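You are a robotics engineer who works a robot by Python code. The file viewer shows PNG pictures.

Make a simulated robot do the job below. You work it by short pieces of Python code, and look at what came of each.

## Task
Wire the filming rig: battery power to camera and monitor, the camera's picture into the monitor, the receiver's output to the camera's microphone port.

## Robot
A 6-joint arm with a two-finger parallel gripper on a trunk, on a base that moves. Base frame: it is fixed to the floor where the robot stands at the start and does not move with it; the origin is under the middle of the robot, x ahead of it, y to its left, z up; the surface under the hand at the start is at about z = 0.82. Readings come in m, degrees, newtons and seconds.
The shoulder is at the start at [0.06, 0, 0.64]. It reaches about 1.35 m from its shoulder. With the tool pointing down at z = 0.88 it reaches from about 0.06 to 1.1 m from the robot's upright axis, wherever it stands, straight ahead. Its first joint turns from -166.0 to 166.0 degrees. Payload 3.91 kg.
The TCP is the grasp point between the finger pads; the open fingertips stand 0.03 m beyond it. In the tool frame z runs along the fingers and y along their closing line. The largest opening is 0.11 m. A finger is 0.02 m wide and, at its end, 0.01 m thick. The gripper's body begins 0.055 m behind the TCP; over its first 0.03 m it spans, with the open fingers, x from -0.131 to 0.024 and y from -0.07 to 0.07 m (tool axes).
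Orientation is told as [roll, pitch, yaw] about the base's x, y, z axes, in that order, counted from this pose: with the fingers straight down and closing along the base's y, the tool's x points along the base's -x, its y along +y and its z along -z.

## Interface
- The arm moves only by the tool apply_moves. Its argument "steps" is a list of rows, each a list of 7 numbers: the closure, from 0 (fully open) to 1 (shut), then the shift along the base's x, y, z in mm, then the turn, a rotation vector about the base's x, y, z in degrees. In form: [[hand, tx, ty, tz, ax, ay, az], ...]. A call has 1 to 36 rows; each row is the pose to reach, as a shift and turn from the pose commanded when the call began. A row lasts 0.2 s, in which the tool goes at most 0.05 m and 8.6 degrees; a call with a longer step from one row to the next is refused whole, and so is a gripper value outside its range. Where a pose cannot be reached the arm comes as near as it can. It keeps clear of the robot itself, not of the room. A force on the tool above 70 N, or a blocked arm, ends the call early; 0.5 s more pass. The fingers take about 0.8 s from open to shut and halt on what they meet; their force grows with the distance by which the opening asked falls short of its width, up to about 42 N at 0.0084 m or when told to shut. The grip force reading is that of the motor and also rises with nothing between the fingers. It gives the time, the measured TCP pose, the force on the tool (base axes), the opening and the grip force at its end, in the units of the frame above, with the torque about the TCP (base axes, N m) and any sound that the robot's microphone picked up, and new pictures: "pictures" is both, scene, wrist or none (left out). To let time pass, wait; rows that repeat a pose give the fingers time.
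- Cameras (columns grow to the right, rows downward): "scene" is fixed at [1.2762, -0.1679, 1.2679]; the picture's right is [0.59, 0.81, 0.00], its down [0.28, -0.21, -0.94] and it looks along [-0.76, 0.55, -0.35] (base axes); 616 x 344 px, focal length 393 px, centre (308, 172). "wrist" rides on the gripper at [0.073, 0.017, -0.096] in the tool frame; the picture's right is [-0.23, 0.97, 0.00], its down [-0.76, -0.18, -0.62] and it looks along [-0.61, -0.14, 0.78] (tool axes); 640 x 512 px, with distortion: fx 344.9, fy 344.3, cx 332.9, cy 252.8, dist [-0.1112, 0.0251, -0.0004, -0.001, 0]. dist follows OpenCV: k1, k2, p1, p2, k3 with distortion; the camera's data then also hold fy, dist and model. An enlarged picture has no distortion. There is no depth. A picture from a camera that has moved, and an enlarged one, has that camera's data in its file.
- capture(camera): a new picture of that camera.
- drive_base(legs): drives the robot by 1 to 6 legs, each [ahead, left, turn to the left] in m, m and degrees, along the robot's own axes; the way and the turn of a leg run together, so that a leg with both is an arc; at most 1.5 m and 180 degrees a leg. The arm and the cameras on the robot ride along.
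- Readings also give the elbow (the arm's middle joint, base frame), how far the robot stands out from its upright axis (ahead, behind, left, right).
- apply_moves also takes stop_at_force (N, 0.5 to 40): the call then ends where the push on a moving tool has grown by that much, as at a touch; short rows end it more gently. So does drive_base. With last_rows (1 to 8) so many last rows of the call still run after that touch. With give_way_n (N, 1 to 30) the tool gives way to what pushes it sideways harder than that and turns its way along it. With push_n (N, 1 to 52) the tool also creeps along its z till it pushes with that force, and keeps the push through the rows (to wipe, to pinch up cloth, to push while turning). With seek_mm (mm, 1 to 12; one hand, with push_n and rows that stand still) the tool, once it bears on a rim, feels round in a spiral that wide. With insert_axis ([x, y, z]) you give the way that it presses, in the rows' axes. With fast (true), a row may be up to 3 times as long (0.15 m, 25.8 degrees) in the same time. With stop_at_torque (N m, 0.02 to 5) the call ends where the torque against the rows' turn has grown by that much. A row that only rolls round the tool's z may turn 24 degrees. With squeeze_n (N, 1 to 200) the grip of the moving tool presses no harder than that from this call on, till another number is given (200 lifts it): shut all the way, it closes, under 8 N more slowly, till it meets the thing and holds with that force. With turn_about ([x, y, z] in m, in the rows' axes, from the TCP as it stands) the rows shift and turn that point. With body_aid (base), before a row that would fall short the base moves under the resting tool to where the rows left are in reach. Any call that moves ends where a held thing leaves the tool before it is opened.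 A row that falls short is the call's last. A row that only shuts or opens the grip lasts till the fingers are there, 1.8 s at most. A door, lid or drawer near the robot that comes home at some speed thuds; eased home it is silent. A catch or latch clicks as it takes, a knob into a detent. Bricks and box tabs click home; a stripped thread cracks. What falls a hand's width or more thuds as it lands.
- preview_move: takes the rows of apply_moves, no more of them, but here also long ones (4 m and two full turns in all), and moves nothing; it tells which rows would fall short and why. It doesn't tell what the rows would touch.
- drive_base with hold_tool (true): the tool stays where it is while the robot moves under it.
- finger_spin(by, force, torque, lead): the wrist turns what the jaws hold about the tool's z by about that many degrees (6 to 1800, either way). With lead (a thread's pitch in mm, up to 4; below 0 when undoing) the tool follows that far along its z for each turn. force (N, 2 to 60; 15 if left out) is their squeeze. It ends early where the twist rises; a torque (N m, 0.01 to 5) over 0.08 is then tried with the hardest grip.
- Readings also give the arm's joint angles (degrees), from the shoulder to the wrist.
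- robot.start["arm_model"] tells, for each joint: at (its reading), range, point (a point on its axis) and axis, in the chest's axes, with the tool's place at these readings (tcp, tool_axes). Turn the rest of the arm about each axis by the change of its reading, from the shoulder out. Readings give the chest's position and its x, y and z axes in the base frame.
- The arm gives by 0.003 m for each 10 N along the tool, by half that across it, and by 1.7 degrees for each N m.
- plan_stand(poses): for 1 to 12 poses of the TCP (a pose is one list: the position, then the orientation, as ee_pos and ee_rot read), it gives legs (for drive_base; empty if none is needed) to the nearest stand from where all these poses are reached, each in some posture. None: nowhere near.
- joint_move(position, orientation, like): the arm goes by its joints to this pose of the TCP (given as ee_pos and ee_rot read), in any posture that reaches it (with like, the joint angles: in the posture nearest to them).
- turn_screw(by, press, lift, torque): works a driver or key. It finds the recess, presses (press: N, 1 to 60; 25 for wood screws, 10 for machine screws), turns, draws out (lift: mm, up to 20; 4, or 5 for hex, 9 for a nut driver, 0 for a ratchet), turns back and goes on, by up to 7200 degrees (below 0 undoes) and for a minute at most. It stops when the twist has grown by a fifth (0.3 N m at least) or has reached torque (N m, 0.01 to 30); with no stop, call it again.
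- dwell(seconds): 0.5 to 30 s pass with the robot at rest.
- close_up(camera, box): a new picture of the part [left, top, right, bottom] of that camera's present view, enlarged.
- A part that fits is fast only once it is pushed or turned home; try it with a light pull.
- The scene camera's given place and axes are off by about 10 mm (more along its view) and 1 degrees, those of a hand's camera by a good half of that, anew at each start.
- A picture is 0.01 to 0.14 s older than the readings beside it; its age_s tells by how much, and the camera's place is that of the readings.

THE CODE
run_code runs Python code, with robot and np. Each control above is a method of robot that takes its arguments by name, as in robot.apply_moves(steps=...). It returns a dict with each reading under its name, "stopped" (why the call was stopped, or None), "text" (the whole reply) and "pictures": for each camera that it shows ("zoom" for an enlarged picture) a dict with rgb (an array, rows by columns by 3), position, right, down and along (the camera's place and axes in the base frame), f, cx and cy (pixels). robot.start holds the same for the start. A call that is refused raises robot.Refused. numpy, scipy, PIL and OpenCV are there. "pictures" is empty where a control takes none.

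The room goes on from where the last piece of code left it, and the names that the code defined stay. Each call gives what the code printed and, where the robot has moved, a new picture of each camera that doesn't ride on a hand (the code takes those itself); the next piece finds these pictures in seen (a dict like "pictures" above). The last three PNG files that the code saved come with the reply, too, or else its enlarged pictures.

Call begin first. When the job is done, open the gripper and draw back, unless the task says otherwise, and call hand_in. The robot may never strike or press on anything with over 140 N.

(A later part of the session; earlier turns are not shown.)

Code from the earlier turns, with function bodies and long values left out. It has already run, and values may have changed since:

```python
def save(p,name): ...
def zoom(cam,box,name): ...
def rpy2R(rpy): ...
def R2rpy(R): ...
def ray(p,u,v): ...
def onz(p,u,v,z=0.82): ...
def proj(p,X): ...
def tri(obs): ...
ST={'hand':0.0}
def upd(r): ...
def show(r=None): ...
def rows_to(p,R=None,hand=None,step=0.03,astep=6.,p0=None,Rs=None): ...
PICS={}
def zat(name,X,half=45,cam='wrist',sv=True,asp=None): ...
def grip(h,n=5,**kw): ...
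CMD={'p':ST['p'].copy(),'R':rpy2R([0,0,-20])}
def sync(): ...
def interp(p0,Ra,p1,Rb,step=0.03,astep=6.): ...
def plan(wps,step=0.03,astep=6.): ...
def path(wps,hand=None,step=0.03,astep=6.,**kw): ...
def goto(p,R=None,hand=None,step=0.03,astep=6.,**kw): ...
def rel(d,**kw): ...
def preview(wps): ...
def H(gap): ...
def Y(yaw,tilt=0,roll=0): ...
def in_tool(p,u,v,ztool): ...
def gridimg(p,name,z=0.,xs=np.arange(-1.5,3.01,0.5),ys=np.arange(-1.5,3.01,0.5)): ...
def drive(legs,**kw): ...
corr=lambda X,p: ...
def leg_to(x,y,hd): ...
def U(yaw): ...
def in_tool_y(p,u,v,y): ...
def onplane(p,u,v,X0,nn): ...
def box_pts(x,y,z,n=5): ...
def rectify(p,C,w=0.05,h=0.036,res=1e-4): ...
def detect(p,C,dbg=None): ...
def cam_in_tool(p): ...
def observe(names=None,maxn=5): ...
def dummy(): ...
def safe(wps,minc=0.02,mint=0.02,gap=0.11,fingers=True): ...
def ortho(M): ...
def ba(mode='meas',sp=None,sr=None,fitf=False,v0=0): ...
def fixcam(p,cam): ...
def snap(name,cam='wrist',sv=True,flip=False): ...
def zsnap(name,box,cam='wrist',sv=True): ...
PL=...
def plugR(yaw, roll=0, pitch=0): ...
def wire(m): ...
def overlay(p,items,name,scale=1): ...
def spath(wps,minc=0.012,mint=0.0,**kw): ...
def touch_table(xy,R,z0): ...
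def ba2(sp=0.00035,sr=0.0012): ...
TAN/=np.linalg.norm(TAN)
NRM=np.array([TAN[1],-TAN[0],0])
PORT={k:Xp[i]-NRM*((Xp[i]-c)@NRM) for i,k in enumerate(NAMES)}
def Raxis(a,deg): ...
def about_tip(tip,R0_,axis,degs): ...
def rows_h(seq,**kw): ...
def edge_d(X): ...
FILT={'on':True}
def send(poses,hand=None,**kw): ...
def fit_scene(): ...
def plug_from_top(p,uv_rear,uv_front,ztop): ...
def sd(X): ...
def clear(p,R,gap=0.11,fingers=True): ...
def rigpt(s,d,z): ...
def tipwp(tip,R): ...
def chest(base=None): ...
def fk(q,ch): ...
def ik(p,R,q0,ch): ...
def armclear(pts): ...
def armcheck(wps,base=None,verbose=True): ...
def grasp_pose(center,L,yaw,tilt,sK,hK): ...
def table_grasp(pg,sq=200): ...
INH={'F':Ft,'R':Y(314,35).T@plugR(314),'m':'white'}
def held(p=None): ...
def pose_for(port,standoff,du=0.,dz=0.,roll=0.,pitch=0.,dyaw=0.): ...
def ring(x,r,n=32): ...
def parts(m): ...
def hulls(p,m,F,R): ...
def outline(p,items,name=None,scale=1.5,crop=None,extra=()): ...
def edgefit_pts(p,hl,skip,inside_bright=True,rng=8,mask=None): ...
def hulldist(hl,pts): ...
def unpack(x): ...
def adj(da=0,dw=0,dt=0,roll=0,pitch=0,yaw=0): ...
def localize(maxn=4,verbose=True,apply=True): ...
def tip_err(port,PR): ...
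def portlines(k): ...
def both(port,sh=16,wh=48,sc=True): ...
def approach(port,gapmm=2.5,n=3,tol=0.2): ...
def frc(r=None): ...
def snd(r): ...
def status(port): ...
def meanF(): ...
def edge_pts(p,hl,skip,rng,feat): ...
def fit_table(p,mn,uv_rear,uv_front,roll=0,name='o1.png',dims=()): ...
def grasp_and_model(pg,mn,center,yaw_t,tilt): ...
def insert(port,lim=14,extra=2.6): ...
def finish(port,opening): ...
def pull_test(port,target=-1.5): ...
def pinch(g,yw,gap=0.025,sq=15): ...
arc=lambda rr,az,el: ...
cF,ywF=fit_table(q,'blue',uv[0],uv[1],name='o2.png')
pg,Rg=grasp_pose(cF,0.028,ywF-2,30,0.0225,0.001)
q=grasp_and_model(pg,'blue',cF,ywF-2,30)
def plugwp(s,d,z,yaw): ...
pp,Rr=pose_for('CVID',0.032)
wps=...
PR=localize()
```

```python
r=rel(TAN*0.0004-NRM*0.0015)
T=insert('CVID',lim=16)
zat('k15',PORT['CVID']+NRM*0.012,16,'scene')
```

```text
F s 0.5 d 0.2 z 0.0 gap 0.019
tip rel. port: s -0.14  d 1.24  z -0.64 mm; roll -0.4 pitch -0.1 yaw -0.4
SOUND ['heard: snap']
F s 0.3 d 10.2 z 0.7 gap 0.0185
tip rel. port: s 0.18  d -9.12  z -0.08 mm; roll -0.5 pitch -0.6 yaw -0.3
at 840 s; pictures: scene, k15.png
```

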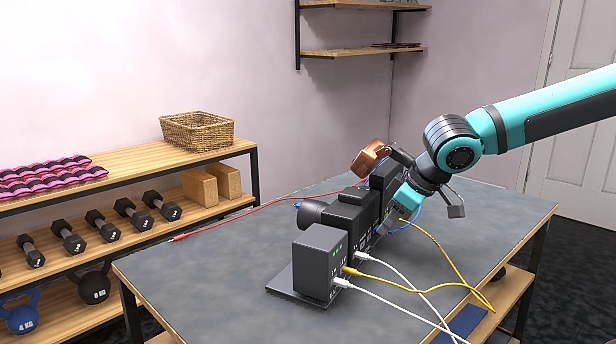

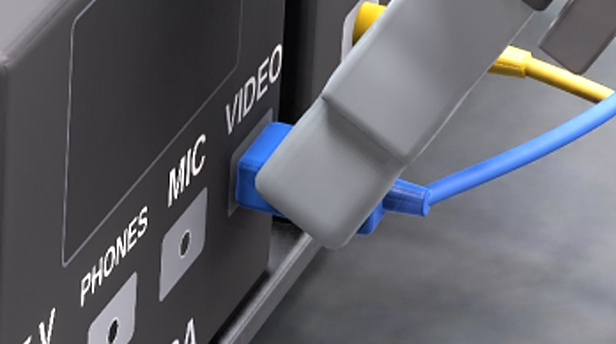

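```python
finish('CVID',0.029)
zat('k15',PORT['CVID']+NRM*0.012,16,'scene')
wps=[(CMD['p']+NRM*0.015-TAN*0.03+[0,0,0.025],None),(CMD['p']+NRM*0.02-TAN*0.08+[0,0,0.17],Y(205,20)),([0.58,0.34,1.12],Y(205,0))]
print(safe(wps,gap=0.03)); armcheck(wps)
r=spath(wps[:2],step=0.012); zsnap('k16',[280,130,500,300],'scene')
r=spath(wps[2:],hand=H(0.06)); snap('k13')
```

```text
pull [6.5, -0.0, -3.8]
F s -1.0 d -3.8 z -0.8 gap 0.0185
tip rel. port: s 0.10  d -9.62  z -0.28 mm; roll -0.5 pitch -0.2 yaw -0.4
press 4.7
F s 0.6 d 4.7 z -1.8 gap 0.0185
tip rel. port: s -0.05  d -9.56  z -0.22 mm; roll -0.5 pitch -0.5 yaw -0.4
F s 0.6 d 0.8 z -0.1 0.0289
(np.True_, array([0.026 , 0.0764]))
end q [ -1.  49.   0.   9.  -0. 120.  16.] margins [147.  69.   7. 145.  -5. 134.] min|q5| 48 armclear 0.07 err 0.815
at 858 s; pictures: scene, k15.png, k16.png, k13.png
```

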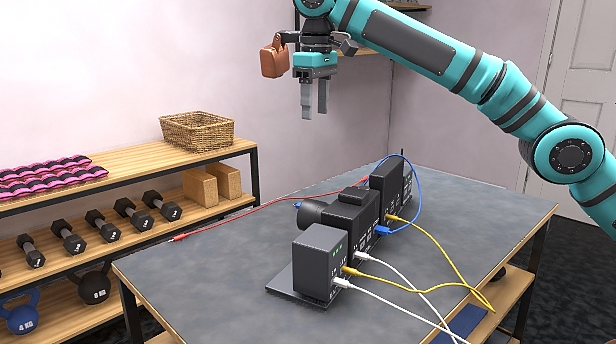

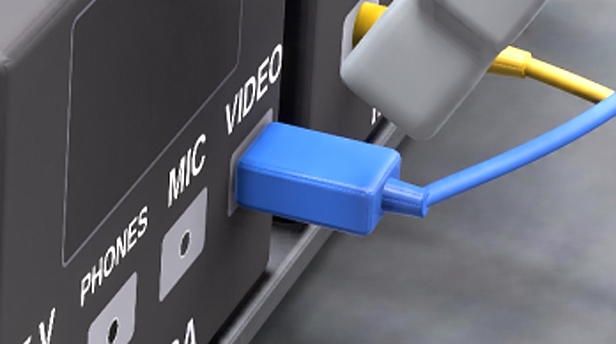

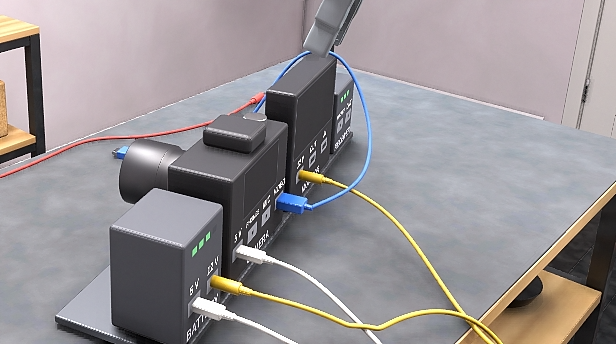

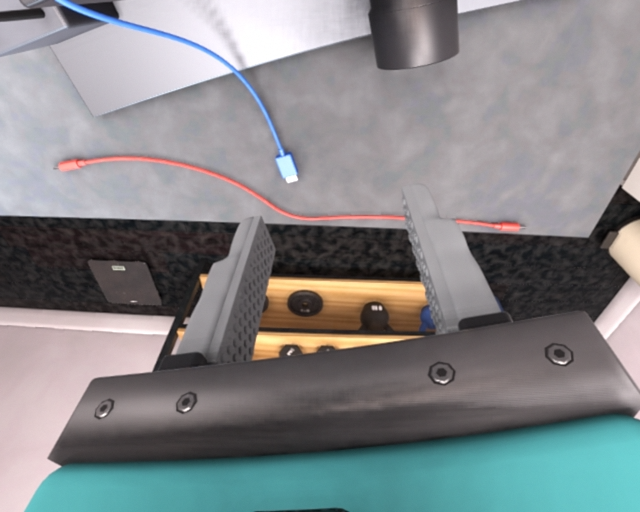

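```python
show(); print(ST['p']-CMD['p'])
if np.linalg.norm(ST['p']-CMD['p'])>0.003: sync()
c=onz(PICS['k13'],287,167,0.828); print(c,sd(c))
r=spath([([0.80,0.48,1.12],Y(205))])
r=drive([leg_to(1.42,0.75,-155)],hold_tool=True)
r=drive([leg_to(1.42,0.46,-165)],hold_tool=True)
wps=[([0.56,0.38,1.08],Y(205)),([c[0],c[1],1.0],Y(205)),([c[0],c[1],0.90],Y(205))]
print(safe(wps,gap=0.06)); armcheck(wps)
r=spath(wps); show(); q=zat('k12',c,52,sv=False); snap('k13')
uv=proj(q,np.array([c-U(208)*0.014+[0,0,0.003],c+U(208)*0.014+[0,0,0.003]]))
cB,ywB=fit_table(q,'blue',uv[0],uv[1],name='o2.png'); print(sd(cB))
for tl in (26,28,30,33):
    pg,Rg=grasp_pose(cB,0.028,ywB-2,tl,0.0225,0.001); print(tl,clear(pg,Rg,0.036)); armcheck([(pg+[0,0,0.02],Rg),(pg,Rg)])
```

```text
pos [0.5945 0.3424 1.1168] rot [0.2, -1.2, -155.0] F [0.2, -0.3, 0.5] T [0.03, 0.01, 0.05] gap 0.0598 gF 0.0 q [-1.2, 42.0, 0.0, 22.3, -0.2, 114.1, 16.4] stopped None
[ 0.0145  0.0024 -0.0032]
[0.4883 0.3769 0.828 ] [ 0.3043 -0.2395  0.828 ]
base [1.3881, 0.7465, -155.0] None
base [1.3934, 0.4608, -165.0] None
(np.True_, array([0.0815, 0.05  ]))
end q [ 10.  26.   0.  74.  -0.  80. -20.] margins [147.  82.  59. 164.  19. 145.] min|q5| 80 armclear 0.104 err 0.0
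pos [0.4881 0.3769 0.8991] rot [0.0, -0.1, -155.0] F [0.4, -0.1, 0.8] T [0.02, 0.02, -0.03] gap 0.0598 gF 0.1 q [10.5, 25.6, 0.0, 74.0, 0.1, 80.1, -20.5] stopped None
centre [0.4885 0.3761] yaw 206.6 rms 1.10 107 {}
[ 0.3035 -0.2397  0.8252]
26 (np.float64(0.0369), np.float64(0.001))
end q [ 13.  18.   0.  93.  14.  45. -30.] margins [151.  95.  54. 150.  43. 142.] min|q5| 45 armclear 0.034 err 0.0
28 (np.float64(0.0363), np.float64(0.001))
end q [ 13.  17.   0.  94.  15.  43. -32.] margins [151.  95.  53. 149.  44. 140.] min|q5| 43 armclear 0.028 err 0.0
30 (np.float64(0.0335), np.float64(0.001))
end q [ 13.  17.   0.  96.  17.  41. -34.] margins [151.  95.  51. 147.  44. 138.] min|q5| 41 armclear 0.023 err 0.0
33 (np.float64(0.0277), np.float64(0.001))
end q [ 14.  16.   0.  97.  21.  38. -37.] margins [150.  95.  50. 143.  43. 135.] min|q5| 38 armclear 0.014 err 0.0
at 877 s; pictures: scene, k13.png, o2.png
```

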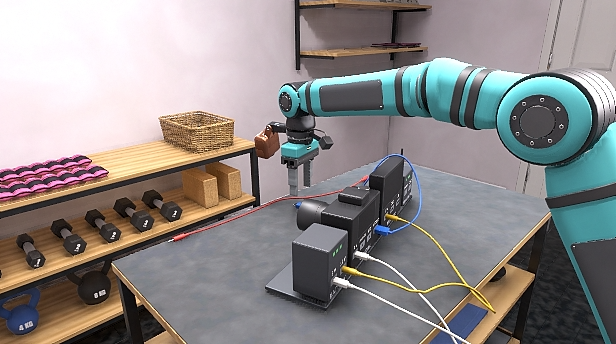

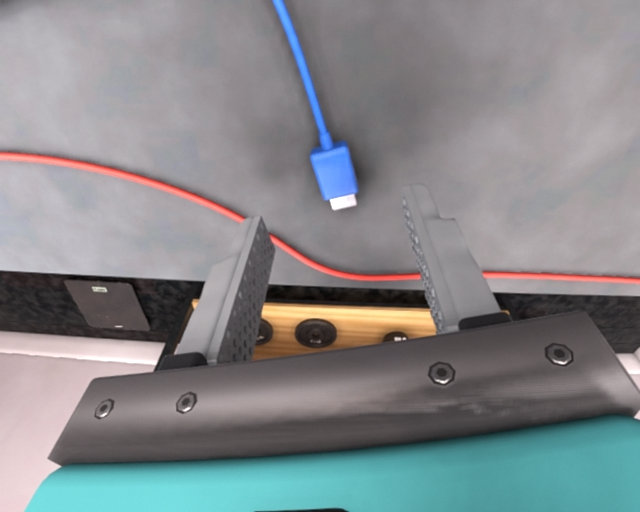

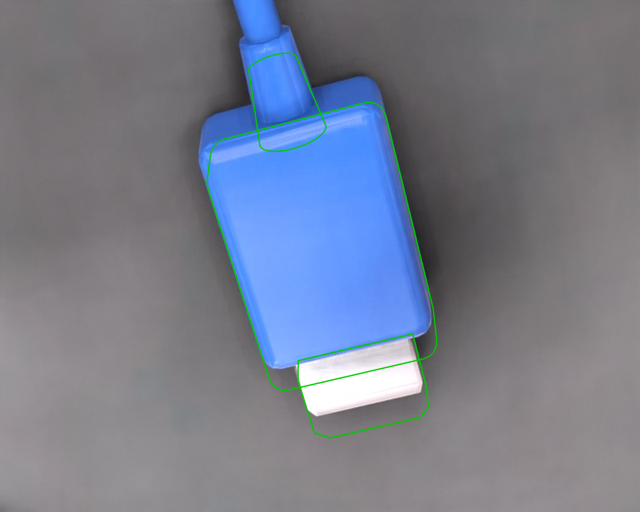

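```python
cB,ywB=fit_table(PICS['k12'],'blue',(292,128),(349,350),name='o2.png')
pg,Rg=grasp_pose(cB,0.028,ywB-1.5,30,0.0225,0.001)
wps=[(pg+U(ywB)*0.015+[0,0,0.05],Rg),(pg+[0,0,0.014],Rg)]
print(safe(wps,gap=0.036)); armcheck(wps)
r=spath(wps,hand=H(0.036),step=0.008,astep=3); show(); snap('k13')
q=zat('k14',cB,50,sv=False); outline(q,[('blue',cB+U(ywB)*0.014,plugR(ywB))],'o1.png',1)
```

```text
centre [0.4912 0.3774] yaw 206.7 rms 0.43 131 {}
(np.False_, array([0.0305, 0.015 ]))
end q [ 14.  16.   0.  95.  17.  42. -34.] margins [150.  95.  52. 147.  43. 138.] min|q5| 42 armclear 0.034 err 0.0
pos [0.5045 0.3837 0.8658] rot [0.0, -30.0, -154.9] F [0.4, -0.4, 0.3] T [0.02, 0.0, 0.0] gap 0.0357 gF 0.0 q [13.8, 15.9, 0.0, 94.8, 17.6, 42.7, -34.1] stopped None
at 881 s; pictures: scene, o2.png, k13.png, o1.png
```

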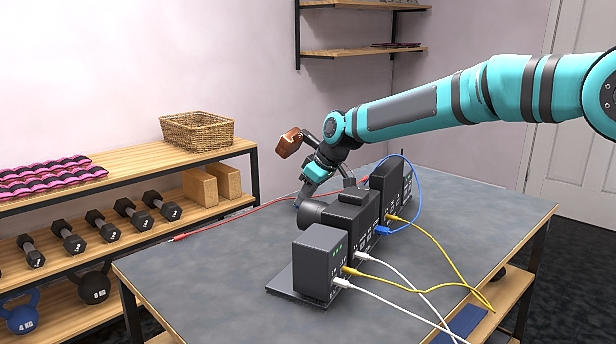

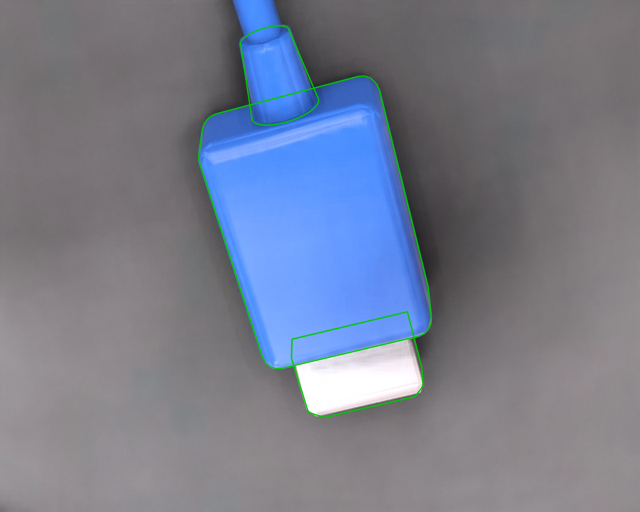

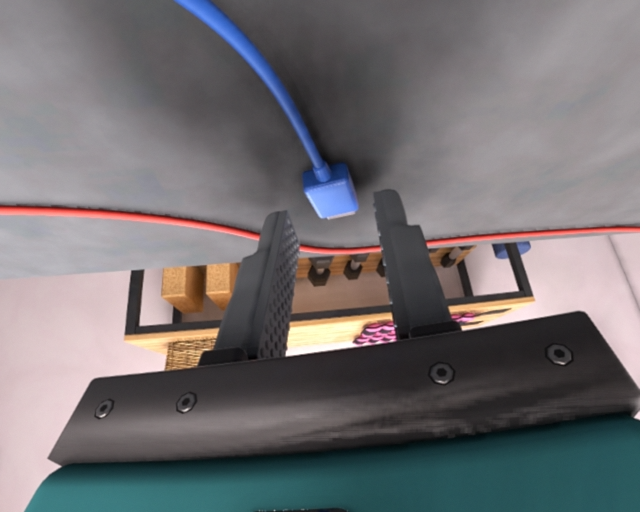

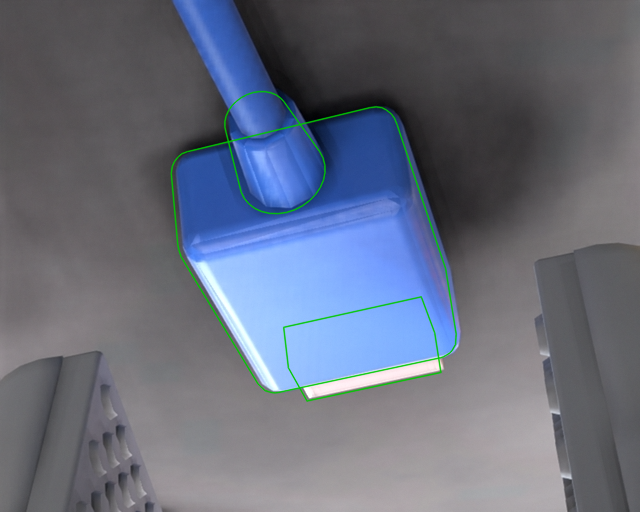

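```python
q=grasp_and_model(pg,'blue',cB,ywB-1.5,30)
adj(dt=-0.8)
Rc=Y(205,30)
wps=[(CMD['p']+[0,0,0.04],None),(rigpt(0.30,-0.20,1.02),Rc),(rigpt(0.29,-0.12,1.17),Rc),(rigpt(0.28,0.0,1.29),Rc),(rigpt(0.30,0.13,1.27),Rc)]
print(safe(wps,gap=0.02)); armcheck(wps)
r=spath(wps[:3],step=0.012); zsnap('k15',[270,30,560,300],'scene')
r=spath(wps[3:],step=0.012); show()
```

```text
STOP: stopped in row 18: the force on the tool changed by as much as was asked; the commanded pose now lies on the row's line, as far along as the tool got
K at touch 0.0004082597451612324
pos [0.5033 0.3832 0.8527] rot [0.1, -29.8, -154.9] F [-0.5, 0.6, 0.3] T [0.0, 0.03, -0.01] gap 0.0187 gF 41.3 q [13.7, 16.4, 0.0, 95.6, 17.9, 41.6, -34.6] stopped None
(np.False_, array([0.0246, 0.0109]))
end q [ 32. -11.   0.  83.  20.  85. -40.] margins [132.  73.  54. 144.  30. 132.] min|q5| 45 armclear 0.056 err 0.0
pos [0.8235 0.5307 1.2693] rot [0.1, -29.8, -154.9] F [0.2, -0.5, 0.6] T [0.01, -0.03, 0.02] gap 0.0187 gF 40.7 q [32.4, -10.8, 0.0, 82.2, 19.8, 85.9, -40.0] stopped None
at 901 s; pictures: scene, o1.png, k15.png
```

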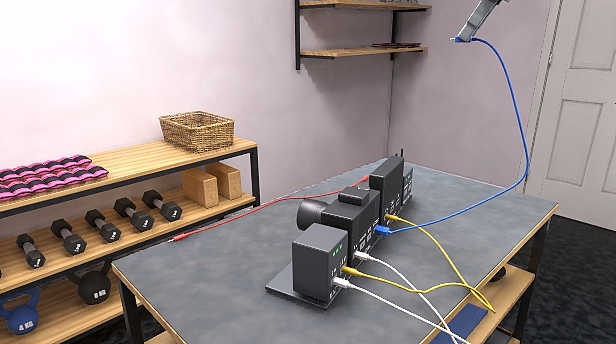

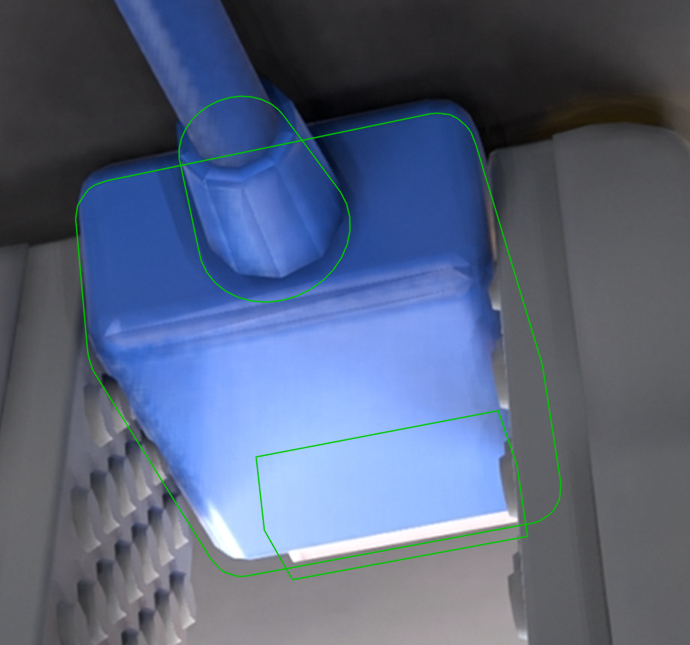

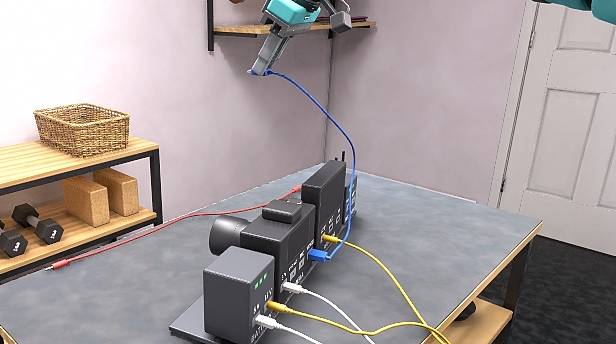

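```python
adj(dt=-0.3)
pp,Rr=pose_for('MIN',0.032)
wps=[(rigpt(0.34,0.15,1.1),Rr),(pp+NRM*0.05+[0,0,0.06],Rr),(pp,Rr)]
print(safe(wps,gap=0.02),clear(*pose_for('MIN',0.0),0.02)); armcheck(wps)
r=spath(wps,step=0.012); show()
FILT['on']=False
PR=localize(); tip_err('MIN',PR); both('MIN',wh=55)
```

```text
(np.False_, array([0.0136, 0.0414])) (np.float64(0.0042), np.float64(0.0414))
end q [ 32.  -4.   0. 116.  27.  48. -57.] margins [127.  70.  31. 137.  33. 115.] min|q5| 48 armclear 0.128 err 0.0
pos [0.7335 0.557  0.8907] rot [0.1, -29.6, -154.9] F [0.2, -0.7, 0.7] T [0.02, -0.01, 0.01] gap 0.0187 gF 41.1 q [32.2, -3.8, 0.0, 115.9, 26.8, 48.2, -57.0] stopped None
loc [('RPH', 342), ('MOUT', 337), ('ROUT', 342)] corr s,d,z [0.49 0.43 1.01] res [0.05, 0.02, 0.06] vs CMD [-0.17  0.8   0.49]
tip rel. port: s 1.25  d 22.40  z -0.24 mm; roll 0.0 pitch -0.0 yaw -0.1
at 909 s; pictures: scene, o2.png, o1.png
```

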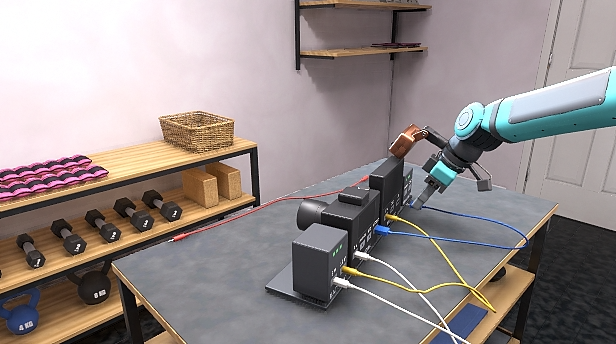

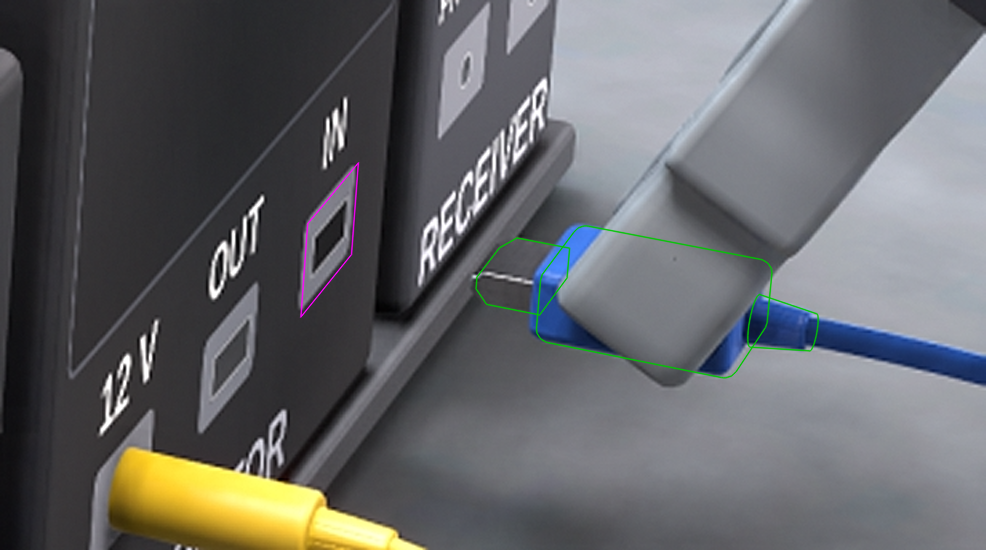

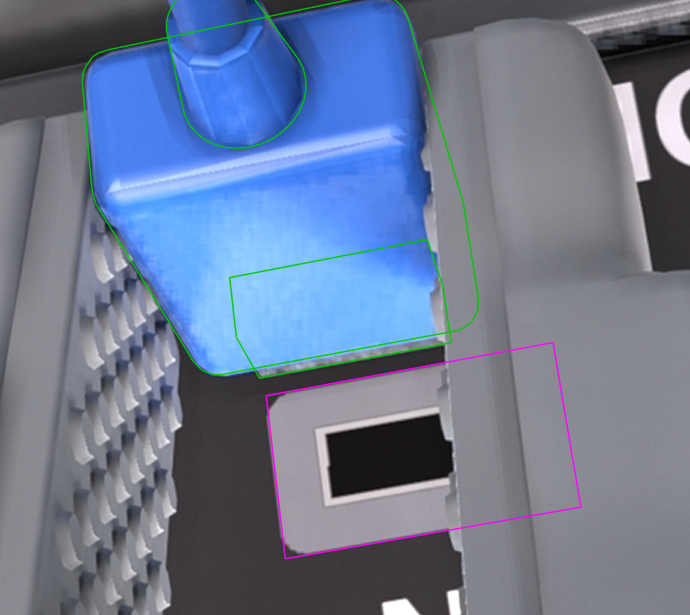

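```python
adj(da=0.4,dt=-0.1)
print('body clearance at seat',clear(*pose_for('MIN',0.0),0.02,False))
approach('MIN',3.0,n=3,tol=0.3)
zat('k14',rigpt(0.36,0,0.975),28,'scene')
T=insert('MIN',lim=16)
zat('k15',PORT['MIN']+NRM*0.012,16,'scene')
```

```text
body clearance at seat (np.float64(0.0094), np.float64(0.1062))
tip rel. port: s -1.16  d 3.43  z 0.43 mm; roll 0.1 pitch -0.2 yaw -0.1
tip rel. port: s 0.01  d 3.44  z 0.02 mm; roll -0.2 pitch 0.1 yaw -0.1
F s -0.7 d 1.0 z -0.1 gap 0.0187
tip rel. port: s 0.01  d 3.45  z 0.02 mm; roll -0.2 pitch 0.1 yaw -0.1
SOUND ['heard: snap']
F s -1.6 d 14.7 z 0.0 gap 0.0187
tip rel. port: s 0.34  d -9.18  z 0.03 mm; roll -0.2 pitch -0.6 yaw 0.0
at 916 s; pictures: scene, k14.png, k15.png
```

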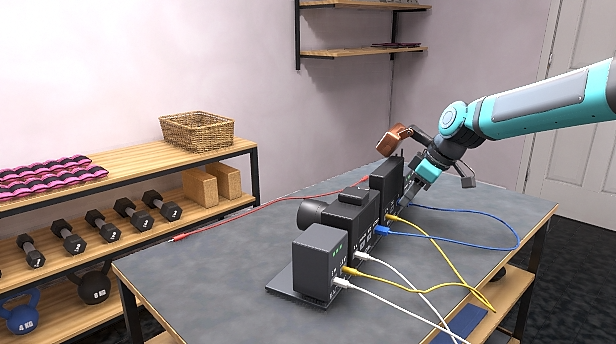

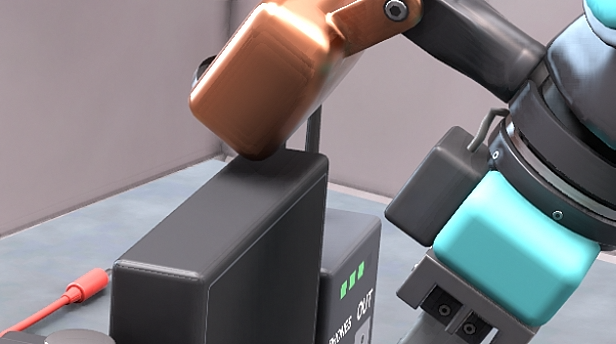

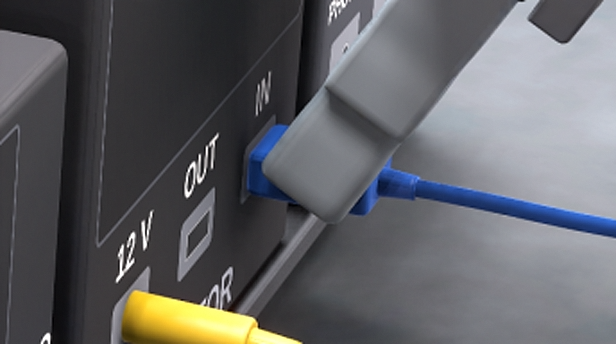

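```python
finish('MIN',0.029)
zat('k15',PORT['MIN']+NRM*0.012,16,'scene')
c=np.array([0.44,0.657,0.825])
wps=[(CMD['p']+NRM*0.02+[0,0,0.12],None),([0.66,0.66,1.10],Y(170,5)),([0.46,0.66,1.04],Y(105,0)),([0.44,0.657,0.91],Y(98,0))]
print(safe(wps,gap=0.04)); armcheck(wps)
r=spath(wps[:1],step=0.02); r=spath(wps[1:],hand=H(0.04)); show(); q=zat('k12',c,55); snap('k13')
```

```text
pull [7.8, 3.5, 2.4, -1.1, -5.0]
F s 0.7 d -5.0 z -1.7 gap 0.0187
tip rel. port: s 0.28  d -9.26  z 0.13 mm; roll -0.3 pitch 0.2 yaw -0.2
press 1.3
F s 0.9 d 1.3 z -1.5 gap 0.0187
tip rel. port: s 0.28  d -9.23  z 0.05 mm; roll -0.3 pitch -0.1 yaw -0.1
F s 0.1 d -0.4 z 0.9 0.0287
(np.True_, array([0.0248, 0.06  ]))
end q [28. 34.  0. 60. -0. 86. 69.] margins [131.  77.  36. 140.  15. 103.] min|q5| 53 armclear 0.088 err 0.0
pos [0.4404 0.657  0.9077] rot [-0.1, -0.1, 98.4] F [0.4, 0.3, -0.8] T [0.03, 0.01, 0.01] gap 0.0395 gF 0.1 q [28.4, 33.5, 0.0, 60.3, 0.0, 85.8, 68.2] stopped None
at 935 s; pictures: scene, k15.png, k12.png, k13.png
```

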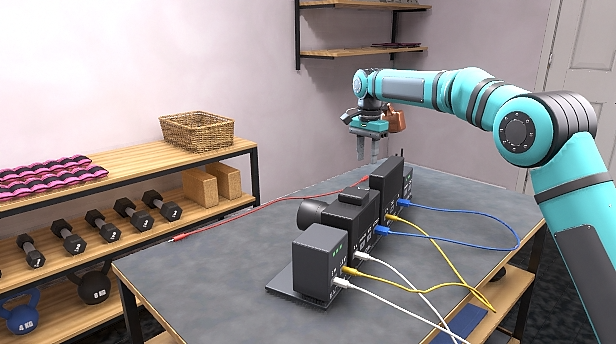

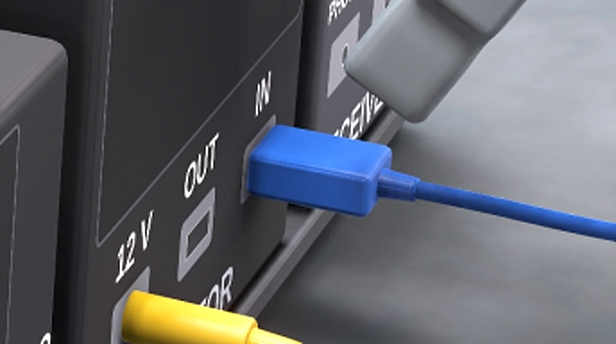

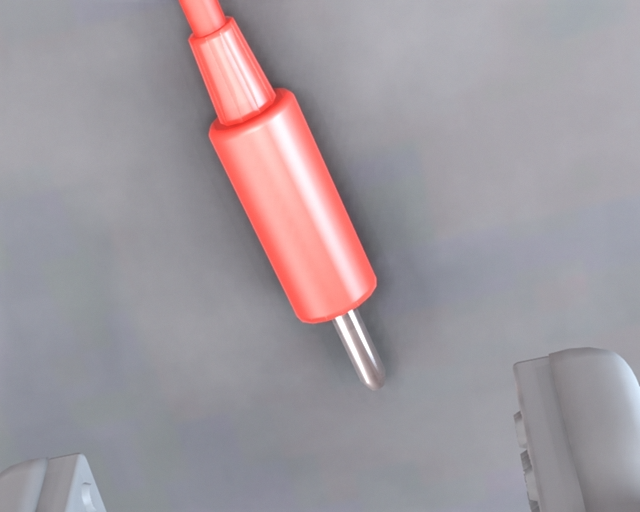

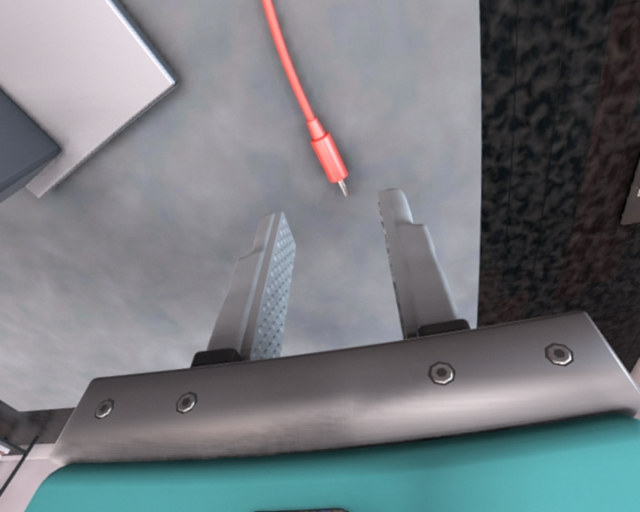

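```python
PL['red'].update(tl=0.014,ch=0.001,cl=0.002)
cR,ywR=fit_table(PICS['k12'],'red',(252,112),(338,300),dims=('L','W'),name='o2.png')
for tl in (30,33,36):
    pg,Rg=grasp_pose(cR,0.026,ywR,tl,0.021,0.001); print(tl,clear(pg,Rg,0.028)); armcheck([(pg+[0,0,0.02],Rg),(pg,Rg)]); armcheck([(pg+[0,0,0.02],Rg),(pg,Rg)],(1.36,0.75,-172))
```

```text
centre [0.4426 0.6496] yaw 109.0 rms 0.20 100 {'L': np.float64(26.01), 'W': np.float64(11.1)}
30 (np.float64(0.0481), np.float64(0.001))
end q [ 21.  28.   0.  78. -31.  63.  76.] margins [138.  86.  62. 133.  35.  96.] min|q5| 63 armclear 0.035 err 0.0
end q [ -6.  27.   0.  80. -32.  73.  95.] margins [158.  90.  67. 132.  35.  77.] min|q5| 73 armclear 0.032 err 0.0
33 (np.float64(0.0481), np.float64(0.001))
end q [ 21.  28.   0.  79. -34.  62.  79.] margins [137.  86.  61. 130.  34.  93.] min|q5| 62 armclear 0.032 err 0.0
end q [ -7.  27.   0.  81. -35.  73.  96.] margins [157.  90.  66. 129.  35.  76.] min|q5| 73 armclear 0.028 err 0.0
36 (np.float64(0.0467), np.float64(0.001))
end q [ 20.  27.   0.  81. -38.  61.  82.] margins [137.  86.  62. 126.  34.  90.] min|q5| 61 armclear 0.028 err 0.0
end q [ -7.  27.   0.  81. -38.  73.  98.] margins [157.  90.  66. 126.  35.  74.] min|q5| 73 armclear 0.023 err 0.0
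at 935 s; pictures: o2.png
```

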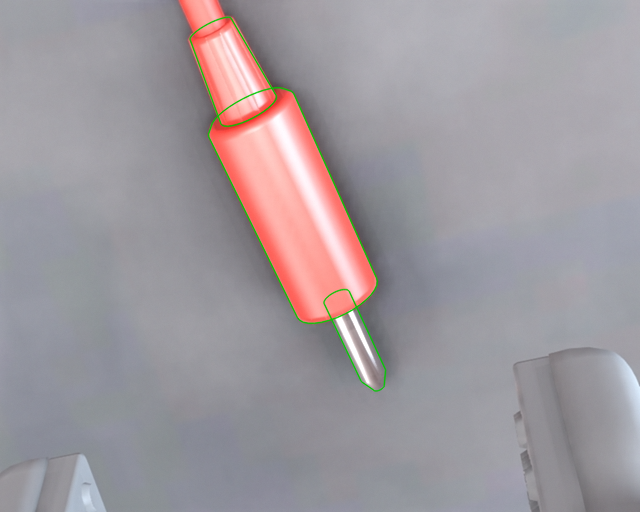

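```python
pg,Rg=grasp_pose(cR,0.026,ywR,35,0.021,0.001)
wps=[(pg+U(ywR)*0.02+[0,0,0.05],Rg),(pg+[0,0,0.012],Rg)]
r=spath(wps,hand=H(0.028),step=0.01,astep=4)
q=grasp_and_model(pg,'red',cR,ywR,35)
adj(dt=-1.0)
pp,Rr=pose_for('ROUT',0.034)
wps=[(CMD['p']+[0,0,0.05],None),plugwp(0.68,-0.15,0.96,109),plugwp(0.72,-0.02,0.97,120),plugwp(0.69,0.12,0.95,145),plugwp(0.59,0.16,0.91,180),plugwp(0.50,0.10,0.885,205),(pp,Rr)]
print(safe(wps,gap=0.011)); armcheck(wps)
r=spath(wps[:5],step=0.01,astep=4); zsnap('k15',[280,90,540,260],'scene'); snap('k13')
```

```text
STOP: stopped in row 16: the force on the tool changed by as much as was asked; the commanded pose now lies on the row's line, as far along as the tool got
K at touch 0.0001898240244571081
pos [0.4477 0.6337 0.8515] rot [0.0, -35.0, 109.2] F [0.2, 0.4, -0.2] T [-0.01, 0.0, 0.01] gap 0.0097 gF 36.9 q [20.3, 27.2, 0.0, 80.4, -36.4, 61.4, 80.3] stopped None
(np.False_, array([0.0293, 0.0107]))
end q [ 41.   2.   0. 110.  36.  50. -70.] margins [111.  84.  37. 128.  43.  93.] min|q5| 41 armclear 0.048 err 0.0
at 959 s; pictures: scene, o1.png, k15.png, k13.png
```

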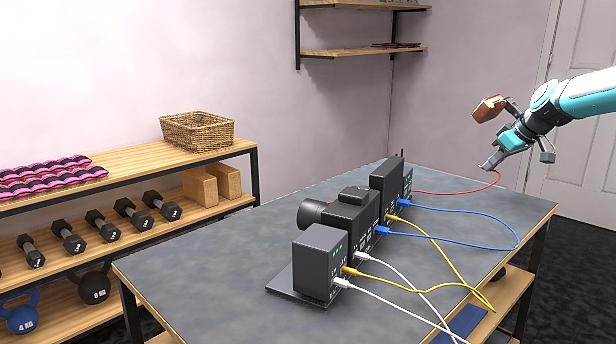

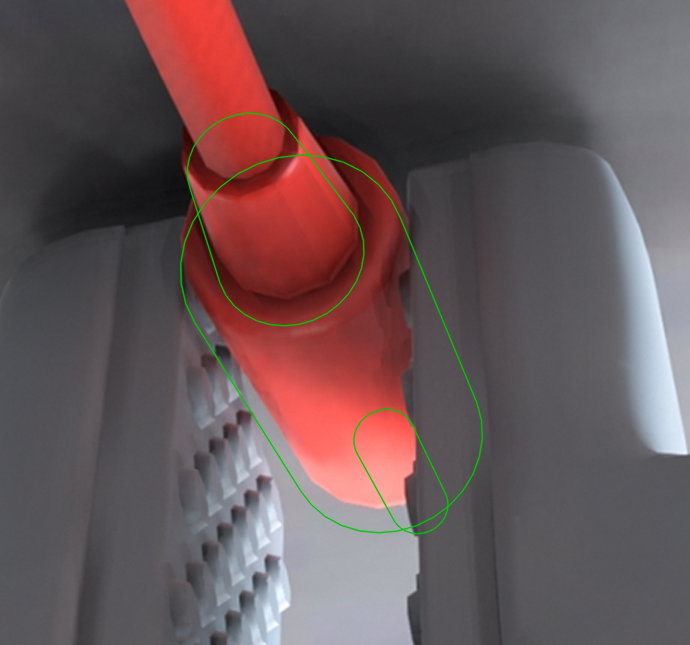

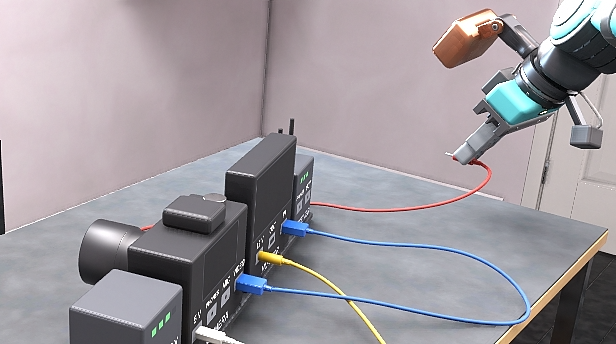

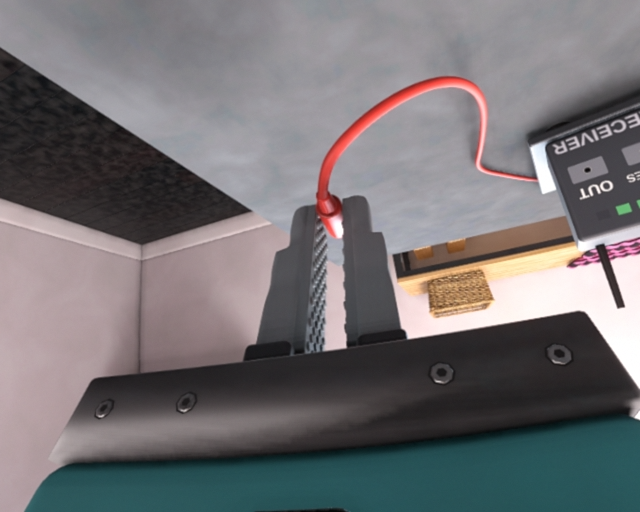

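```python
adj(dt=-0.7)
r=spath(wps[5:],step=0.008,astep=4); show()
FILT['on']=False
PR=localize(); tip_err('ROUT',PR); both('ROUT')
```

```text
pos [0.6939 0.654  0.8922] rot [0.3, -34.8, -154.8] F [0.4, 0.9, -0.6] T [0.0, -0.01, -0.01] gap 0.0097 gF 36.6 q [40.9, 2.4, 0.0, 110.1, 35.9, 49.8, -70.7] stopped None
loc [('RPH', 345)] corr s,d,z [ 0.35 -0.28  0.76] res [0.02] vs CMD [-0.11  0.27  0.87]
tip rel. port: s 0.04  d 20.37  z 0.38 mm; roll 0.2 pitch 0.1 yaw 0.2
at 964 s; pictures: scene, o2.png, o1.png
```

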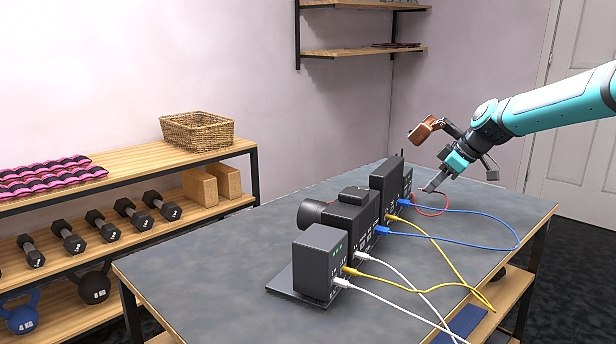

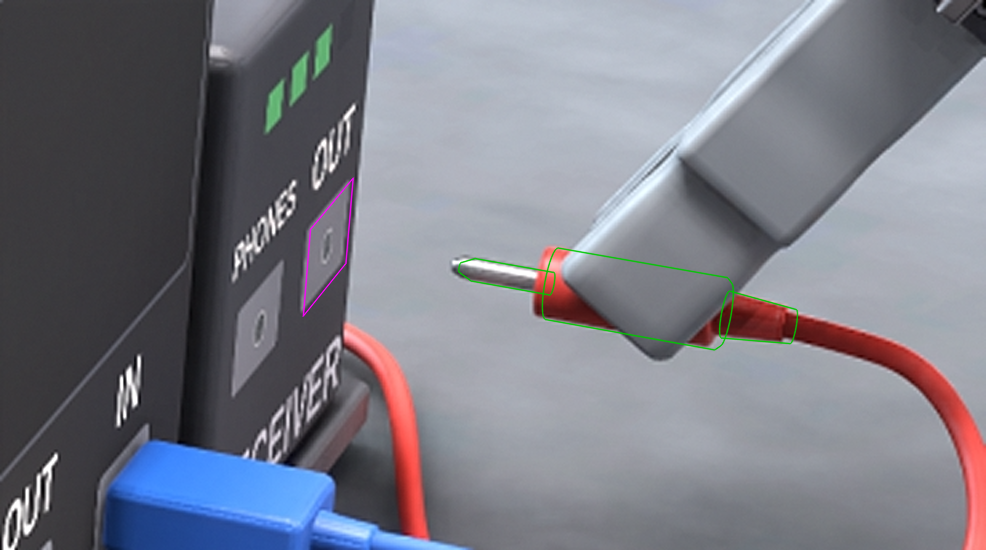

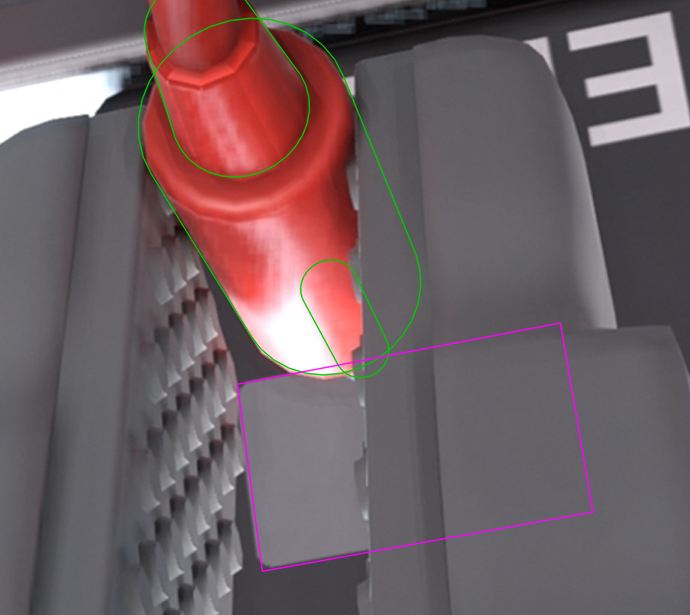

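```python
adj(da=1.0,dt=-0.1,pitch=-0.4)
approach('ROUT',3.0,n=4,tol=0.25); both('ROUT')
```

```text
tip rel. port: s -0.41  d 2.61  z -0.86 mm; roll -0.0 pitch 0.1 yaw 0.1
tip rel. port: s -0.43  d 2.42  z 0.79 mm; roll -0.1 pitch 0.2 yaw 0.1
tip rel. port: s 0.21  d 3.16  z 0.11 mm; roll -0.1 pitch -0.3 yaw 0.1
at 966 s; pictures: scene, o2.png, o1.png
```

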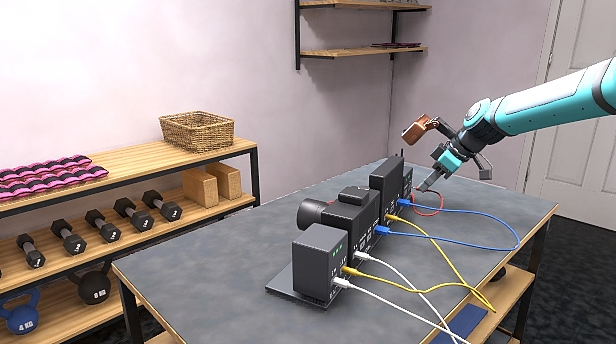

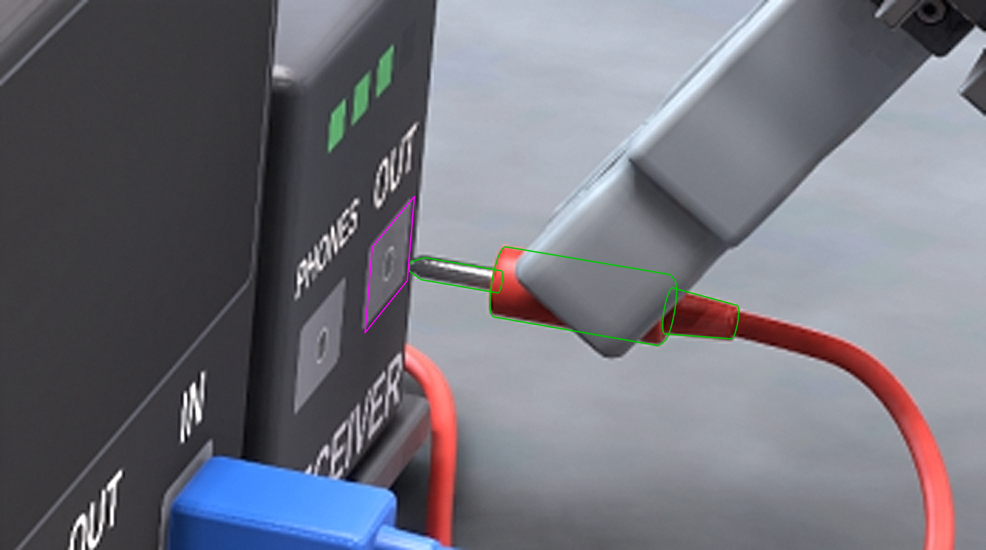

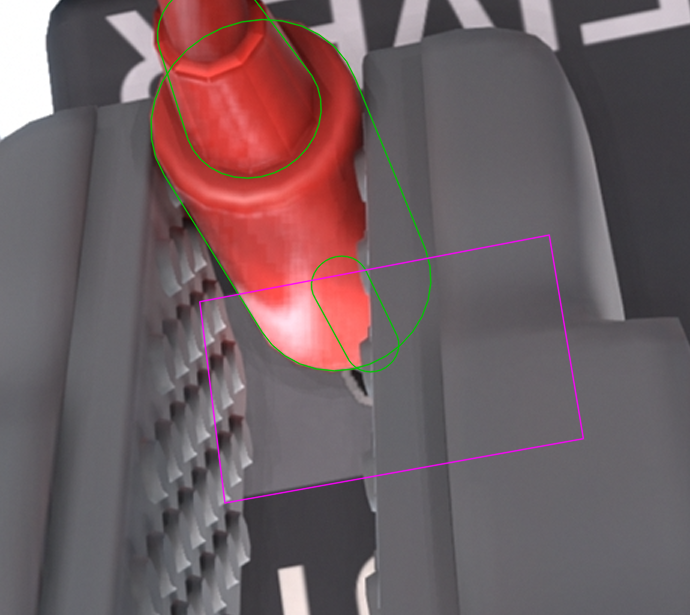

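```python
print(clear(*pose_for('ROUT',0.0),0.01,False))
T=insert('ROUT',lim=14)
zat('k15',PORT['ROUT']+NRM*0.012,16,'scene')
```

```text
(np.float64(0.0119), np.float64(0.0946))
F s 1.0 d -0.3 z 0.3 gap 0.0097
tip rel. port: s 0.21  d 3.24  z 0.14 mm; roll -0.1 pitch -0.3 yaw 0.1
SOUND ['heard: snap']
F s -1.3 d 8.2 z -2.5 gap 0.0097
tip rel. port: s 0.06  d -13.76  z -0.26 mm; roll -0.1 pitch -0.9 yaw 0.2
at 972 s; pictures: scene, k15.png
```

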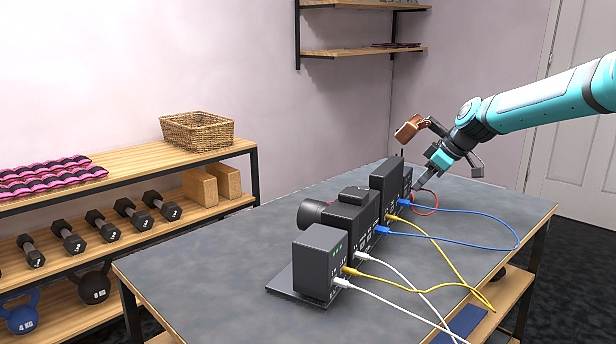

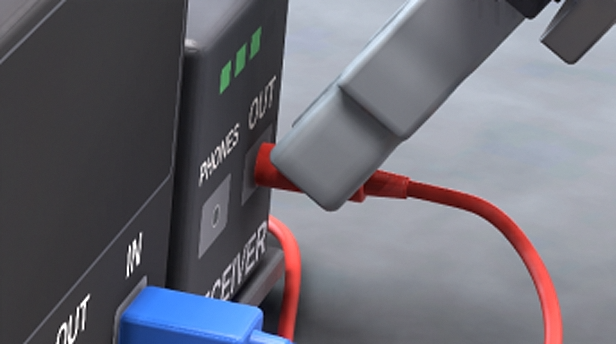

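```python
finish('ROUT',0.019)
zat('k15',PORT['ROUT']+NRM*0.012,16,'scene')
wps=[(CMD['p']+NRM*0.02+[0,0,0.13],None),(rigpt(0.47,-0.03,1.11),Y(205,0))]
print(safe(wps,gap=0.11)); armcheck(wps)
r=spath(wps[:1],step=0.02); r=spath(wps[1:],hand=0.0); r=grip(0,2); snap('k12')
wps=[(rigpt(0.40,-0.15,1.09),Y(205,0))]; armcheck(wps); r=spath(wps); snap('k13')
```

```text
pull [1.6, 1.5, -2.4]
F s -2.7 d -2.4 z -1.2 gap 0.0097
tip rel. port: s 0.07  d -13.77  z -0.16 mm; roll -0.0 pitch -0.4 yaw 0.3
press 4.9
F s -2.8 d 4.9 z -0.6 gap 0.0097
tip rel. port: s -0.01  d -14.73  z -0.50 mm; roll -0.0 pitch -0.6 yaw 0.3
F s 0.2 d 0.9 z -0.5 0.0184
(np.True_, array([0.0257, 0.0803]))
end q [ 28.  16.   0.  66.  -0.  98. -38.] margins [123.  83.  42. 131.  17. 107.] min|q5| 54 armclear 0.176 err 0.0
end q [ 19.  23.   0.  58.  -0.  98. -29.] margins [138.  95.  56. 164.  17. 136.] min|q5| 98 armclear 0.195 err 0.0
at 988 s; pictures: scene, k15.png, k12.png, k13.png
```

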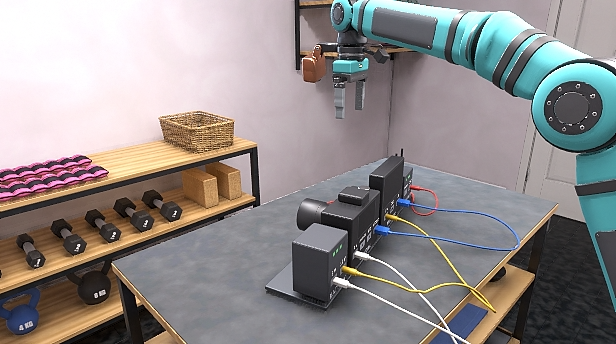

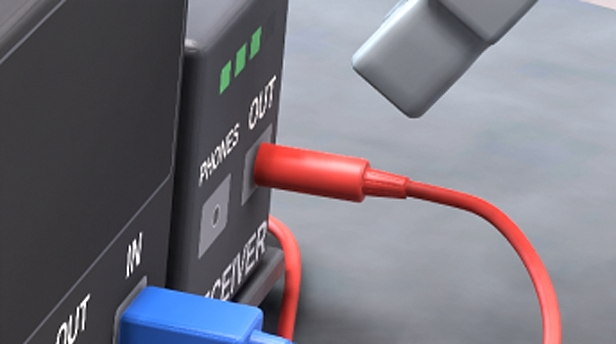

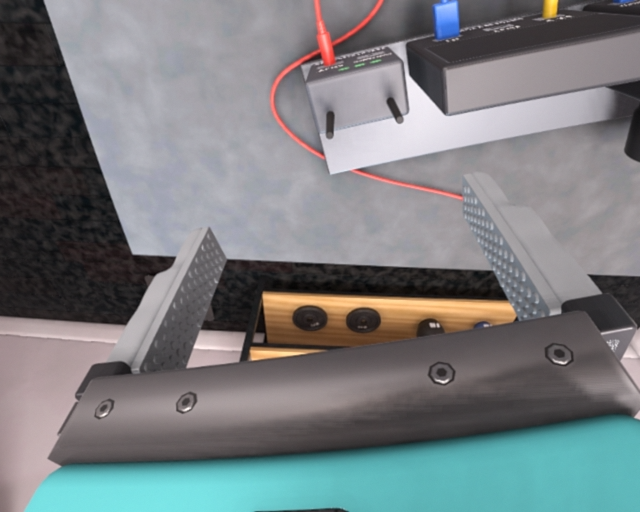

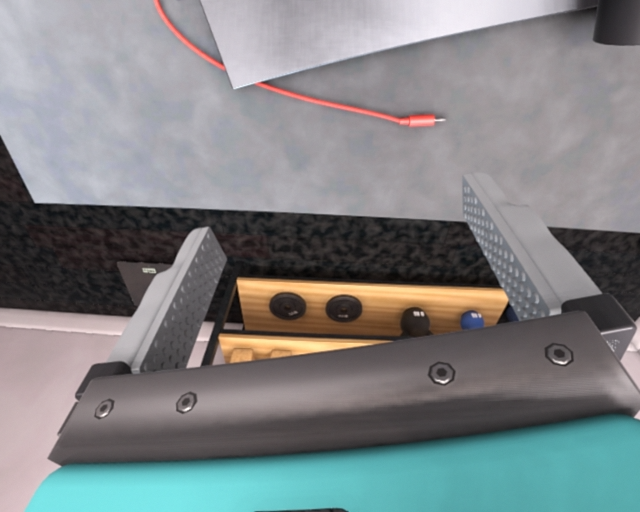

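```python
k13=PICS['k13']; a=onz(k13,409,122,0.825); b=onz(k13,435,120,0.825); yw=np.degrees(np.arctan2(*(b-a)[1::-1]))%360; c=(a+b)/2; print(c,sd(c),yw)
wps=[([c[0],c[1],1.0],Y(yw)),([c[0],c[1],0.91],Y(yw))]; print(safe(wps,gap=0.04)); armcheck(wps)
r=spath(wps,hand=H(0.04)); q=zat('k12',c,45,sv=False)
uv=proj(q,np.array([c-U(yw)*0.013,c+U(yw)*0.013]))
cR,ywR=fit_table(q,'red',uv[0],uv[1],name='o2.png')
for tl in (33,36,40):
    pg,Rg=grasp_pose(cR,0.026,ywR,tl,0.021,0.001); print(tl,clear(pg,Rg,0.028)); armcheck([(pg+[0,0,0.02],Rg),(pg,Rg)])
```

```text
[0.5202 0.408  0.825 ] [ 0.3189 -0.1973  0.825 ] 287.72610206869757
(np.True_, array([0.0446, 0.06  ]))
end q [  12.   22.    0.   78.   -0.   79. -105.] margins [146.  95.  58. 164.  17.  67.] min|q5| 79 armclear 0.108 err 0.0
centre [0.5208 0.4085] yaw 285.4 rms 0.86 120 {}
33 (np.float64(0.0443), np.float64(0.001))
end q [  21.   28.    0.   80.   30.   86. -117.] margins [143.  90.  67. 134.  27.  55.] min|q5| 81 armclear 0.032 err 0.0
36 (np.float64(0.0417), np.float64(0.001))
end q [  21.   28.    0.   80.   33.   88. -118.] margins [143.  90.  67. 131.  26.  54.] min|q5| 81 armclear 0.026 err 0.0
40 (np.float64(0.0326), np.float64(0.001))
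end q [  22.   29.    0.   79.   36.   90. -119.] margins [142.  89.  68. 128.  24.  53.] min|q5| 81 armclear 0.016 err 0.0
at 992 s; pictures: scene, o2.png
```

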